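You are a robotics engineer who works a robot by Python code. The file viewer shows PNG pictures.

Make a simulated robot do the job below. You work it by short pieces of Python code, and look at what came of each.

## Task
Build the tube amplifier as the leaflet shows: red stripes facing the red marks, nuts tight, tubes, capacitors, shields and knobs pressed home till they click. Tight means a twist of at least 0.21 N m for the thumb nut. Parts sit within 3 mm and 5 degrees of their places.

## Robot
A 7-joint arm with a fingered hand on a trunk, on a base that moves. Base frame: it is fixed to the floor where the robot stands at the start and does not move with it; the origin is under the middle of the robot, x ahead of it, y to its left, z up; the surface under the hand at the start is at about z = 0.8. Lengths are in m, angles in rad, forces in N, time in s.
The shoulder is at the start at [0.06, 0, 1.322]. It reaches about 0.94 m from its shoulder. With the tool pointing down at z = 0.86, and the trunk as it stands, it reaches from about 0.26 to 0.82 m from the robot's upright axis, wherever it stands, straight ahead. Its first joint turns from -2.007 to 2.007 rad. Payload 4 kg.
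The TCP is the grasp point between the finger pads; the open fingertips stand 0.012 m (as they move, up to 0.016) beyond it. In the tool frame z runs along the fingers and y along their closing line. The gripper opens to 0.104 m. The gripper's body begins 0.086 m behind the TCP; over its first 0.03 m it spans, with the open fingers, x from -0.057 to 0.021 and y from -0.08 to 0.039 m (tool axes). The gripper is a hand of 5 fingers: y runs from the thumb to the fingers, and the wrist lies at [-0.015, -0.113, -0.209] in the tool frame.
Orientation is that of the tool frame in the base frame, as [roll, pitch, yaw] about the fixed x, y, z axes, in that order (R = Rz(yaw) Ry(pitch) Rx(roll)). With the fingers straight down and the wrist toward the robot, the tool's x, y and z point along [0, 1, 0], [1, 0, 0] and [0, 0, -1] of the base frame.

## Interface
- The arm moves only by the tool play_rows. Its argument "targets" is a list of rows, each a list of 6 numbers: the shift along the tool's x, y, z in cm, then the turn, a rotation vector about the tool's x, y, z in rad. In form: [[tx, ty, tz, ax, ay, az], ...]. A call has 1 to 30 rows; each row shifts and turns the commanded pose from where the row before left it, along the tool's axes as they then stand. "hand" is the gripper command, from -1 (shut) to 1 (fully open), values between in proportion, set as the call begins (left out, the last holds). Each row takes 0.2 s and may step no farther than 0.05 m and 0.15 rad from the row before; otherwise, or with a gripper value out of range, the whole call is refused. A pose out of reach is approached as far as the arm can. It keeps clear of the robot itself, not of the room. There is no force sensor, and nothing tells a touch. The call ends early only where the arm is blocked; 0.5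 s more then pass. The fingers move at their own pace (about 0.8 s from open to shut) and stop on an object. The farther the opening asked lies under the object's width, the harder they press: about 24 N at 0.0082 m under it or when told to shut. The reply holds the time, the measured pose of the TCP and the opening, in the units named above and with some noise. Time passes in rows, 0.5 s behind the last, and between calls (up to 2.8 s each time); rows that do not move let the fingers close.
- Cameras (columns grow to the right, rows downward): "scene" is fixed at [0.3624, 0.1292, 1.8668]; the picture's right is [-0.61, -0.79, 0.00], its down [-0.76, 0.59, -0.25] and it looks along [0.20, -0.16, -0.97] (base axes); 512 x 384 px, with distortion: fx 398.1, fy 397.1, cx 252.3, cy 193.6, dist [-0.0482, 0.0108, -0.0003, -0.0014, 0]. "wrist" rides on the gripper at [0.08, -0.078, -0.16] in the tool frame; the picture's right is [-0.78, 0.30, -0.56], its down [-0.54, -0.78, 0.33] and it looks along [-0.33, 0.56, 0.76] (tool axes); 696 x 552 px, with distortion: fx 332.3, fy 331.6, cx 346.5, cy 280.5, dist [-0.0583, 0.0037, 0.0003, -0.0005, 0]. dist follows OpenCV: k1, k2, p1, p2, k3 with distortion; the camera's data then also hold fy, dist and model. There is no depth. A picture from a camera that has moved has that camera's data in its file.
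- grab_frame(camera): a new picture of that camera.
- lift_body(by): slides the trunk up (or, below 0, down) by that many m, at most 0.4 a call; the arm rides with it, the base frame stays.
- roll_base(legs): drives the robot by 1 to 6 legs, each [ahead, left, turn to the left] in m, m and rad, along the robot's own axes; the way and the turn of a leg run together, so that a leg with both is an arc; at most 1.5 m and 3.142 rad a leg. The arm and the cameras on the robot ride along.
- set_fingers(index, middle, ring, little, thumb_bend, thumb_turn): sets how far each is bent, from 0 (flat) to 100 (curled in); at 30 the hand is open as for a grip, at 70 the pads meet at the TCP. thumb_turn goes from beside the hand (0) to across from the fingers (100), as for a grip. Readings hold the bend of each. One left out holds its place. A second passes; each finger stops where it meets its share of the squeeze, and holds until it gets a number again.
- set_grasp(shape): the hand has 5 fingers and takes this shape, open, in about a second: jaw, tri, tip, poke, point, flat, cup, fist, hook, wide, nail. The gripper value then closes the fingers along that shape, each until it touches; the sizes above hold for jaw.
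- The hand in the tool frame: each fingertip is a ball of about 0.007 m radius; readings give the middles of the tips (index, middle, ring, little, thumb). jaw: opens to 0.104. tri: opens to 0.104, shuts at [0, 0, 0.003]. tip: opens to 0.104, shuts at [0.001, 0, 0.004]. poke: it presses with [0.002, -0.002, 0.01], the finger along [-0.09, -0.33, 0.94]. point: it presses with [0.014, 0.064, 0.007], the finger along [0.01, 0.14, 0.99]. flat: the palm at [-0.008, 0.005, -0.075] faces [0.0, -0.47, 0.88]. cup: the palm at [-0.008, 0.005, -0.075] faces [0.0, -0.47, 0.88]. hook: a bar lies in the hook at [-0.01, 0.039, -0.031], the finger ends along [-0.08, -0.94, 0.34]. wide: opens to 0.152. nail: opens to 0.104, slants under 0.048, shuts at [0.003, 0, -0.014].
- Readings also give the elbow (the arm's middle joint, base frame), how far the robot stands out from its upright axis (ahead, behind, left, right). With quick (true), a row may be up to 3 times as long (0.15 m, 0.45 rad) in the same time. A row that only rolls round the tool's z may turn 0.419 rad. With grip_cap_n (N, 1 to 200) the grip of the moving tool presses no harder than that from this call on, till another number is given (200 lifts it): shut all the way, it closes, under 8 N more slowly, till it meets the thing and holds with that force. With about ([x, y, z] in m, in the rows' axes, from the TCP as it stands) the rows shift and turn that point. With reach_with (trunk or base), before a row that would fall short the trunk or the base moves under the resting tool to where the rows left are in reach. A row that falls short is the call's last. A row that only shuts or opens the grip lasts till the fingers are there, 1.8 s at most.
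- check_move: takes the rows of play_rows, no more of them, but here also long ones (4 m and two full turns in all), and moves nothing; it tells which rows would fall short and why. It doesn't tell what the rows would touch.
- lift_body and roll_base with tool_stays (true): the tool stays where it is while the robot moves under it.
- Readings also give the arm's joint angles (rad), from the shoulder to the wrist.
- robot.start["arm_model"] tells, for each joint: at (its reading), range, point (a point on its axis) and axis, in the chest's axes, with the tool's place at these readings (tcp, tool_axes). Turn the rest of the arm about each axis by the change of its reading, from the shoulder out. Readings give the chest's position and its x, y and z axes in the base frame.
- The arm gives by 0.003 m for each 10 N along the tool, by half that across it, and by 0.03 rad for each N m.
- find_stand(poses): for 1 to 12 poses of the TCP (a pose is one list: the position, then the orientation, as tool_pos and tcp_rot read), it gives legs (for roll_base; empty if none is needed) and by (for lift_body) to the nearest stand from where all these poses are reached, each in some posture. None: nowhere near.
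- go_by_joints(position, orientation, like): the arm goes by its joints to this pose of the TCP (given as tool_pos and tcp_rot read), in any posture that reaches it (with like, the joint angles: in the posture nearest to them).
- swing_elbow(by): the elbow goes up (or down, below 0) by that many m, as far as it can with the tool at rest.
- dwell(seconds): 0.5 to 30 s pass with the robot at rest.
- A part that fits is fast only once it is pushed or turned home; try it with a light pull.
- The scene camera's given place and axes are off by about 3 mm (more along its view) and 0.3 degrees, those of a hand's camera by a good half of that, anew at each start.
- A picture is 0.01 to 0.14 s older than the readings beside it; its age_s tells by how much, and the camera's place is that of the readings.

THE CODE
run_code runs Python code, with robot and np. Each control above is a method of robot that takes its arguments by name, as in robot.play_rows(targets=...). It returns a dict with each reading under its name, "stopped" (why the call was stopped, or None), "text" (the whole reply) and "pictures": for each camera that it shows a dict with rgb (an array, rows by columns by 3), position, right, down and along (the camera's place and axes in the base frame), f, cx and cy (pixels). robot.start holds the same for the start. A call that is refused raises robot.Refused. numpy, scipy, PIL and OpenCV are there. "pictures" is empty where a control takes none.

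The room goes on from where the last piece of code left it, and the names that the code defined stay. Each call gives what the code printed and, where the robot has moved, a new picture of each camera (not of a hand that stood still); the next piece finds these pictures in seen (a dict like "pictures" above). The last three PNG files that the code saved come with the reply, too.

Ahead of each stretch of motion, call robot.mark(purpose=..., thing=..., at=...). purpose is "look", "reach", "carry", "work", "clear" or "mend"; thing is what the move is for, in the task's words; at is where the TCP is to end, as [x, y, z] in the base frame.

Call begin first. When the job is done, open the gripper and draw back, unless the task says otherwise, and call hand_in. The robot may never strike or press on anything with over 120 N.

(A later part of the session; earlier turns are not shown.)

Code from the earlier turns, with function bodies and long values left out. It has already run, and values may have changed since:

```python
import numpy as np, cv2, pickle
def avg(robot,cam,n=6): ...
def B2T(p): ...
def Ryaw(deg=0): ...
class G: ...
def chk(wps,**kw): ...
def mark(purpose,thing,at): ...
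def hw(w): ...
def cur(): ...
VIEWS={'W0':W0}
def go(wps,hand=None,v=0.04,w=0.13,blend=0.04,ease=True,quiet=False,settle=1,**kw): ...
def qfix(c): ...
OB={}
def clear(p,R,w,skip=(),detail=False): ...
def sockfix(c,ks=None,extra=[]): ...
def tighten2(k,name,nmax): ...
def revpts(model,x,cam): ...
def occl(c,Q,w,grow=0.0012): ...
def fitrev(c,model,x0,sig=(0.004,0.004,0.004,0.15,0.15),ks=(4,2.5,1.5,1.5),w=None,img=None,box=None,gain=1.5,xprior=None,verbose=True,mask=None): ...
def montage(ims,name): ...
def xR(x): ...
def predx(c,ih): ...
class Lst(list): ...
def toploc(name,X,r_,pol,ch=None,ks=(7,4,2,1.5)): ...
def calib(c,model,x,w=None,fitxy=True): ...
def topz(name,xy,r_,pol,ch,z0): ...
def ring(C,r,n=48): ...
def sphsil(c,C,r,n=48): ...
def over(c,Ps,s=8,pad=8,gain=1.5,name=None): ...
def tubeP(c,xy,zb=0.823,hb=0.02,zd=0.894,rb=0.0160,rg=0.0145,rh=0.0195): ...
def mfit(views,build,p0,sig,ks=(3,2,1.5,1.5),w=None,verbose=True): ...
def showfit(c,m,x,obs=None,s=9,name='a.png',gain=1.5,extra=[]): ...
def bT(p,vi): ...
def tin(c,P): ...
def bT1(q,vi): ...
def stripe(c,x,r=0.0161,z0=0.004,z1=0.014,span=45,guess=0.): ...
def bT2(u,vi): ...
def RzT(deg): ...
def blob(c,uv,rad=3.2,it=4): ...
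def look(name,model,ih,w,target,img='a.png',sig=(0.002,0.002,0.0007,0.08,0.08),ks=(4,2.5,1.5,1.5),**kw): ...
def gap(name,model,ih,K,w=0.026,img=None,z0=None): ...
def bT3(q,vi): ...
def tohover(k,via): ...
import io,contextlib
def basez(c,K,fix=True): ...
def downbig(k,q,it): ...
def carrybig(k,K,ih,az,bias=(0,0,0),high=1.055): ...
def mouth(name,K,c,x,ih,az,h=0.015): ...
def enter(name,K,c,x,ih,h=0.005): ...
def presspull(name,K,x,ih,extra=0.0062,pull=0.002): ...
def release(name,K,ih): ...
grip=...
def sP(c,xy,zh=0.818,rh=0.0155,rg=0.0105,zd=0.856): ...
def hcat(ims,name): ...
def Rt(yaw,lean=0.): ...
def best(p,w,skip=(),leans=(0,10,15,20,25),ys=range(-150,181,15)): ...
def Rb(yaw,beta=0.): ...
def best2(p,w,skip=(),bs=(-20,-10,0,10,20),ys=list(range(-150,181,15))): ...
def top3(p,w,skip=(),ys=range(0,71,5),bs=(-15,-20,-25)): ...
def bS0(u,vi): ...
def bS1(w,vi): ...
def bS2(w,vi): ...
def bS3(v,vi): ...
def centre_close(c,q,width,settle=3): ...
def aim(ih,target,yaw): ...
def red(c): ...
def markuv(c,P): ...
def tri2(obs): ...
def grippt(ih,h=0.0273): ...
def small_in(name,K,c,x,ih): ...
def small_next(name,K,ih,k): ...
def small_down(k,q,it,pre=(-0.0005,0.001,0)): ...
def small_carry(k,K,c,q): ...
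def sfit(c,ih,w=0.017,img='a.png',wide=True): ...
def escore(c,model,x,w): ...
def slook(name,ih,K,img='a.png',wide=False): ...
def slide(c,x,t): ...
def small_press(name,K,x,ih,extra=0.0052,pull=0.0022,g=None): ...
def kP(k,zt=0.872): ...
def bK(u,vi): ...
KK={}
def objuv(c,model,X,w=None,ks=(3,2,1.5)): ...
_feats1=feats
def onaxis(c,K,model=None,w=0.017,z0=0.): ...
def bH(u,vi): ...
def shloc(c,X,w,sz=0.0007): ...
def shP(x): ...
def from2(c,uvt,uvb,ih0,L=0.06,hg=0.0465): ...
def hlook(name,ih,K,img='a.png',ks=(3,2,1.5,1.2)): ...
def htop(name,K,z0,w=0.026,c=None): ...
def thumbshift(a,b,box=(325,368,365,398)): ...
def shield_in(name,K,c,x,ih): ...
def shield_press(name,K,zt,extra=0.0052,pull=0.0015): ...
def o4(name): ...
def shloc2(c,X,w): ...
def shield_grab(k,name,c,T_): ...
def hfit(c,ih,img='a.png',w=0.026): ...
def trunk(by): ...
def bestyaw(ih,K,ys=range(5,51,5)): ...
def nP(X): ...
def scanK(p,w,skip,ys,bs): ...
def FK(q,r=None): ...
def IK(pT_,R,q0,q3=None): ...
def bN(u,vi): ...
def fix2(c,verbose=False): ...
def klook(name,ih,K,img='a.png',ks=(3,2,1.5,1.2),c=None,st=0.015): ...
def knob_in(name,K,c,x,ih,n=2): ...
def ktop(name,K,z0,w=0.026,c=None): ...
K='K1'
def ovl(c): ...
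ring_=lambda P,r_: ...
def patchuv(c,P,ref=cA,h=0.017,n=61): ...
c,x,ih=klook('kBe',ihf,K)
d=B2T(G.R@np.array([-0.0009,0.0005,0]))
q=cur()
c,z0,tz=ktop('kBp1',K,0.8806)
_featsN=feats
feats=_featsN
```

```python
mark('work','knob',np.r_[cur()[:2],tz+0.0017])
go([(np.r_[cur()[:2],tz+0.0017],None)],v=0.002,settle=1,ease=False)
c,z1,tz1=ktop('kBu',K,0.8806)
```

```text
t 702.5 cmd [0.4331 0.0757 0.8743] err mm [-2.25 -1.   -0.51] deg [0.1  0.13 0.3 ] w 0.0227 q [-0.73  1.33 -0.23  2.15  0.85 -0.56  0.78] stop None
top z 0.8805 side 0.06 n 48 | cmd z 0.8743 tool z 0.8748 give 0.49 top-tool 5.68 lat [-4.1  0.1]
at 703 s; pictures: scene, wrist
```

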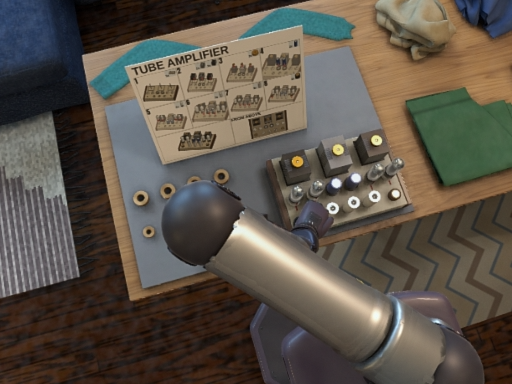

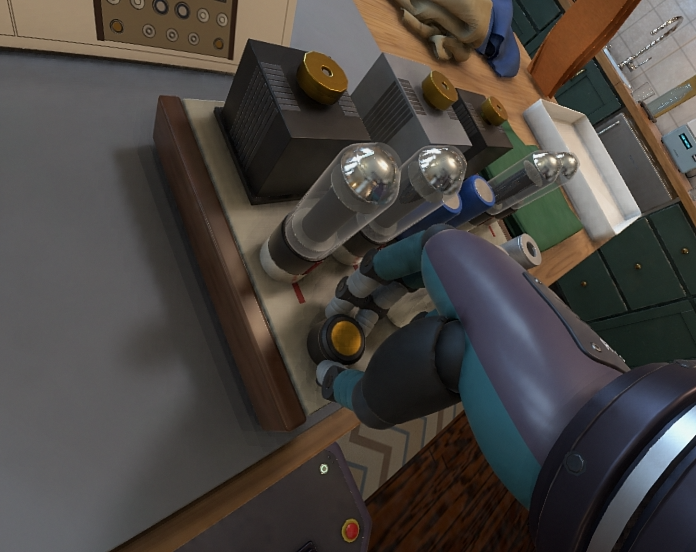

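```python
mark('clear','knob',np.r_[cur()[:2],1.02])
grip(hw(0.036))
c,z2,tz2=ktop('kBr',K,0.8806,w=0.036)
print('spring',(tz2-tz1)*1e3)
```

```text
t 704.0 cmd [0.4331 0.0757 0.8743] err mm [-2.31 -0.56  0.99] deg [-0.11  0.16  0.12] w 0.0377 q [-0.73  1.32 -0.24  2.16  0.85 -0.55  0.78] stop None
top z 0.8802 side -0.09 n 48 | cmd z 0.8743 tool z 0.8761 give 1.76 top-tool 4.15 lat [-4.1 -0.4]
spring 1.27260060498946
at 704 s; pictures: scene, wrist
```

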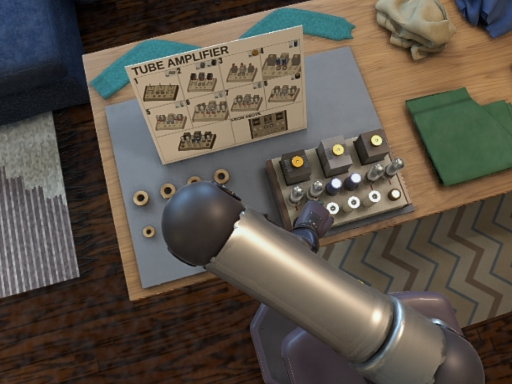

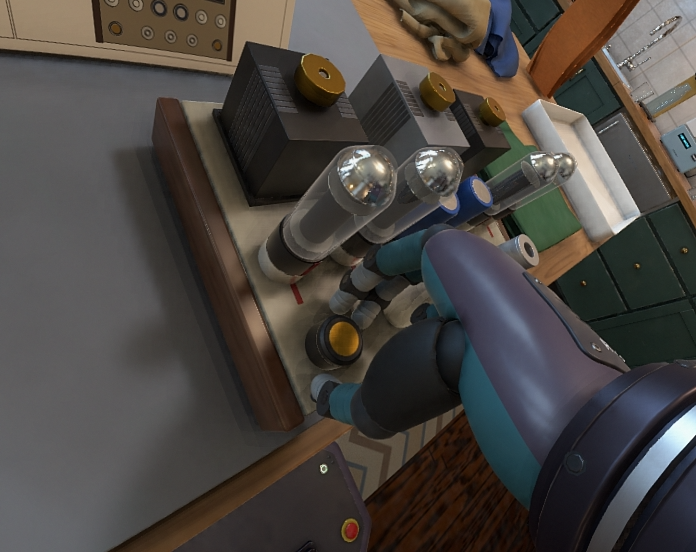

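```python
OB['KN1']=('c',KK['K1'][:2].copy(),0.015,0.8806)
q=cur();Rn=G.R.copy()
pA=np.r_[q[0]-0.003,q[1]+0.002,0.93];pB=np.r_[q[0]-0.012,q[1]+0.012,1.0];pE=np.array([0.37,0.19,1.06])
for a,b,w_ in ((q,pA,0.038),(pA,pB,0.038),(pB,pE,0.104)):
    print([ (round(float(clear(a*(1-s)+b*s,Rn,w_,skip=('KN1','chassis'))[0]),3)) for s in np.linspace(0,1,5)])
chk([(pA,Rn),(pB,Rn),(pE,Ryaw(-45))])
mark('clear','knob',pE)
go([(pA,None),(pB,None)],v=0.03,blend=0.02,settle=0)
go([(pE,Ryaw(-45))],hand=1.0,settle=2)
```

```text
[0.01, 0.011, 0.012, 0.013, 0.014]
[0.014, 0.017, 0.021, 0.027, 0.04]
[0.031, 0.048, 0.068, 0.094, 0.123]
every row is in reach
fingertips at the last pose, as now bent (base frame): [[0.429, 0.019, 1.057], [0.413, 0.013, 1.057], [0.385, 0.036, 1.117], [0.375, 0.032, 1.123], [0.4, 0.063, 1.058]]
t 706.2 cmd [0.4211 0.0877 1.    ] err mm [-2.46 -0.61  1.33] deg [-0.4   0.07  0.3 ] w 0.0377 q [-0.95  0.91 -0.43  2.41  1.07 -0.35  0.5 ] stop None
t 708.5 cmd [0.37 0.19 1.06] err mm [-1.64 -1.98  2.28] deg [ 0.06 -0.07  0.42] w 0.1007 q [-1.22  0.58 -0.28  2.4   2.08 -0.55 -0.36] stop None
at 709 s; pictures: scene, wrist
```

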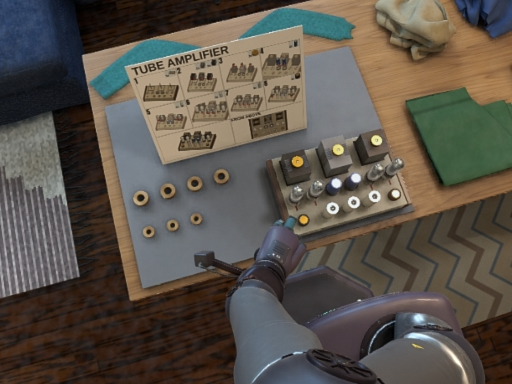

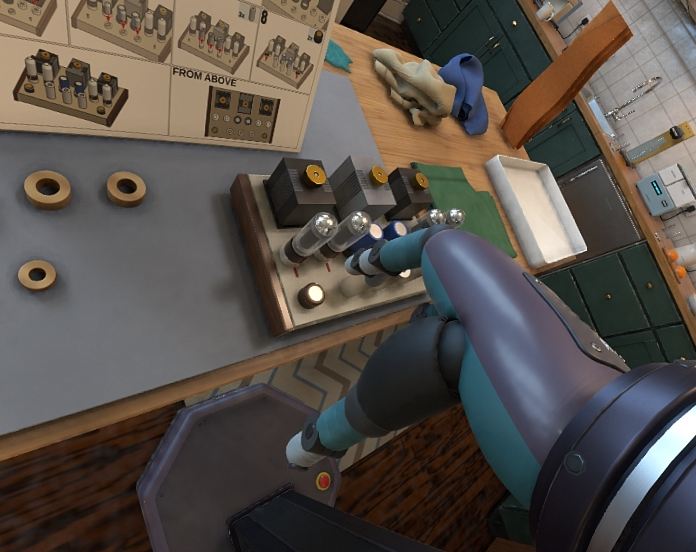

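```python
from PIL import Image
s=avg(robot,'scene',6); wv=avg(robot,'wrist',6)
def enl(im,box,k):
    return Image.fromarray(np.clip(np.asarray(im,float),0,255).astype(np.uint8)).crop(box).resize(((box[2]-box[0])*k,(box[3]-box[1])*k),Image.LANCZOS)
enl(s['rgb'],(255,115,425,250),6).save('a.png')
A=enl(wv['rgb'],(0,40,480,345),2);A.save('b.png')
st=robot.start['pictures']['scene']['rgb']
M=Image.new('RGB',(1024,384));M.paste(Image.fromarray(np.asarray(st,np.uint8)),(0,0));M.paste(Image.fromarray(np.clip(s['rgb'],0,255).astype(np.uint8)),(512,0));M.resize((1536,576),Image.LANCZOS).save('c.png')
```

```text
at 709 s; pictures: a.png, b.png, c.png
```

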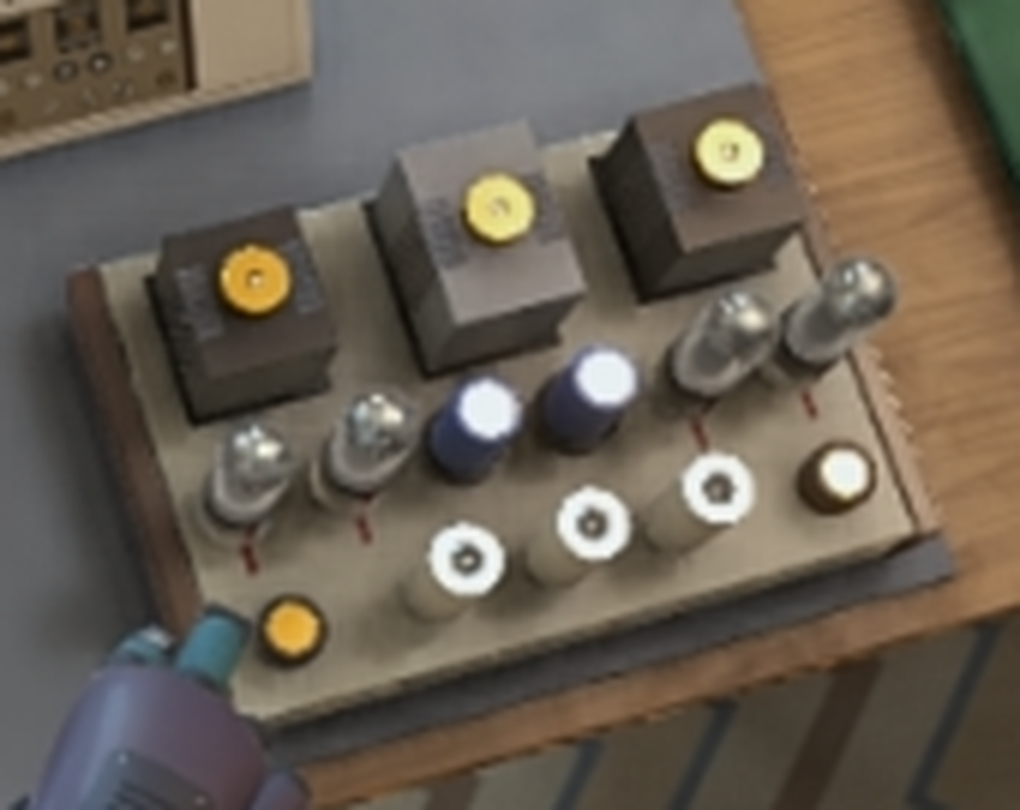

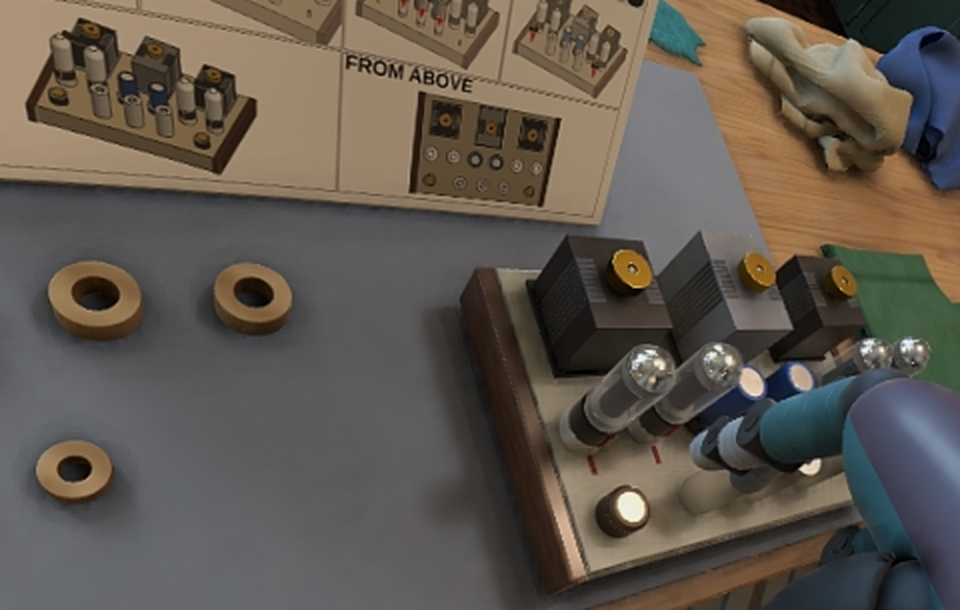

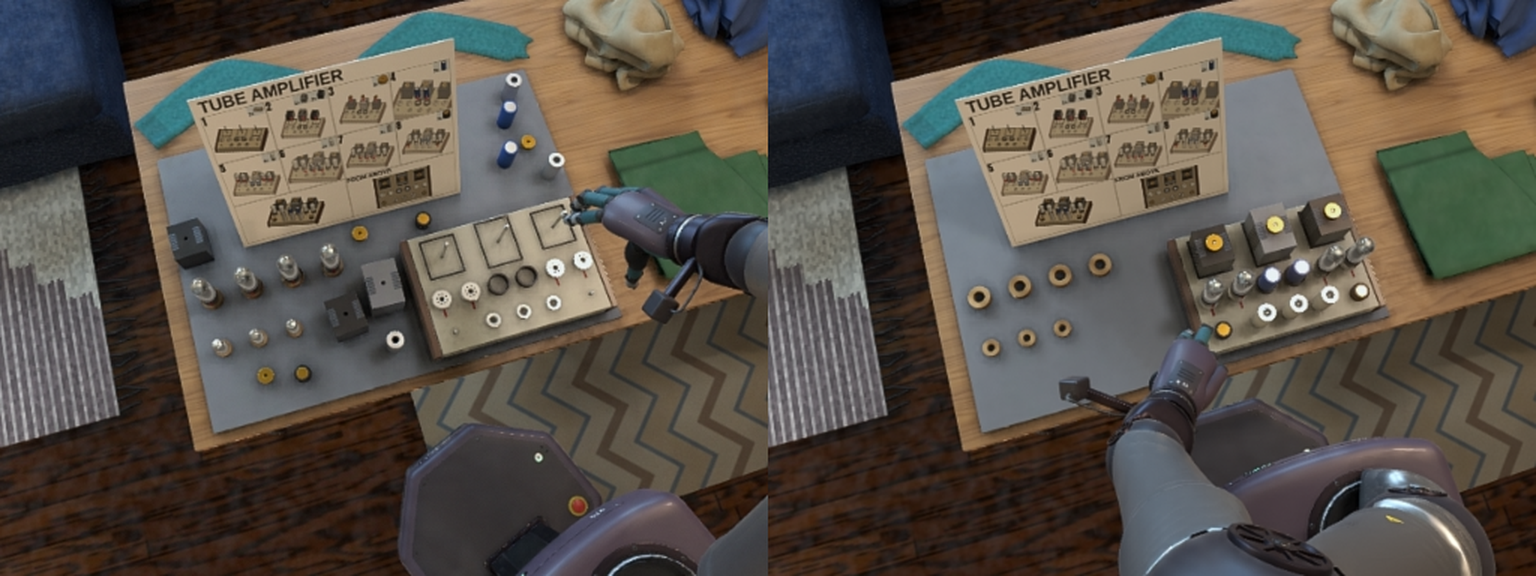

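Request:
hand_in()

```text
Handed in.
```

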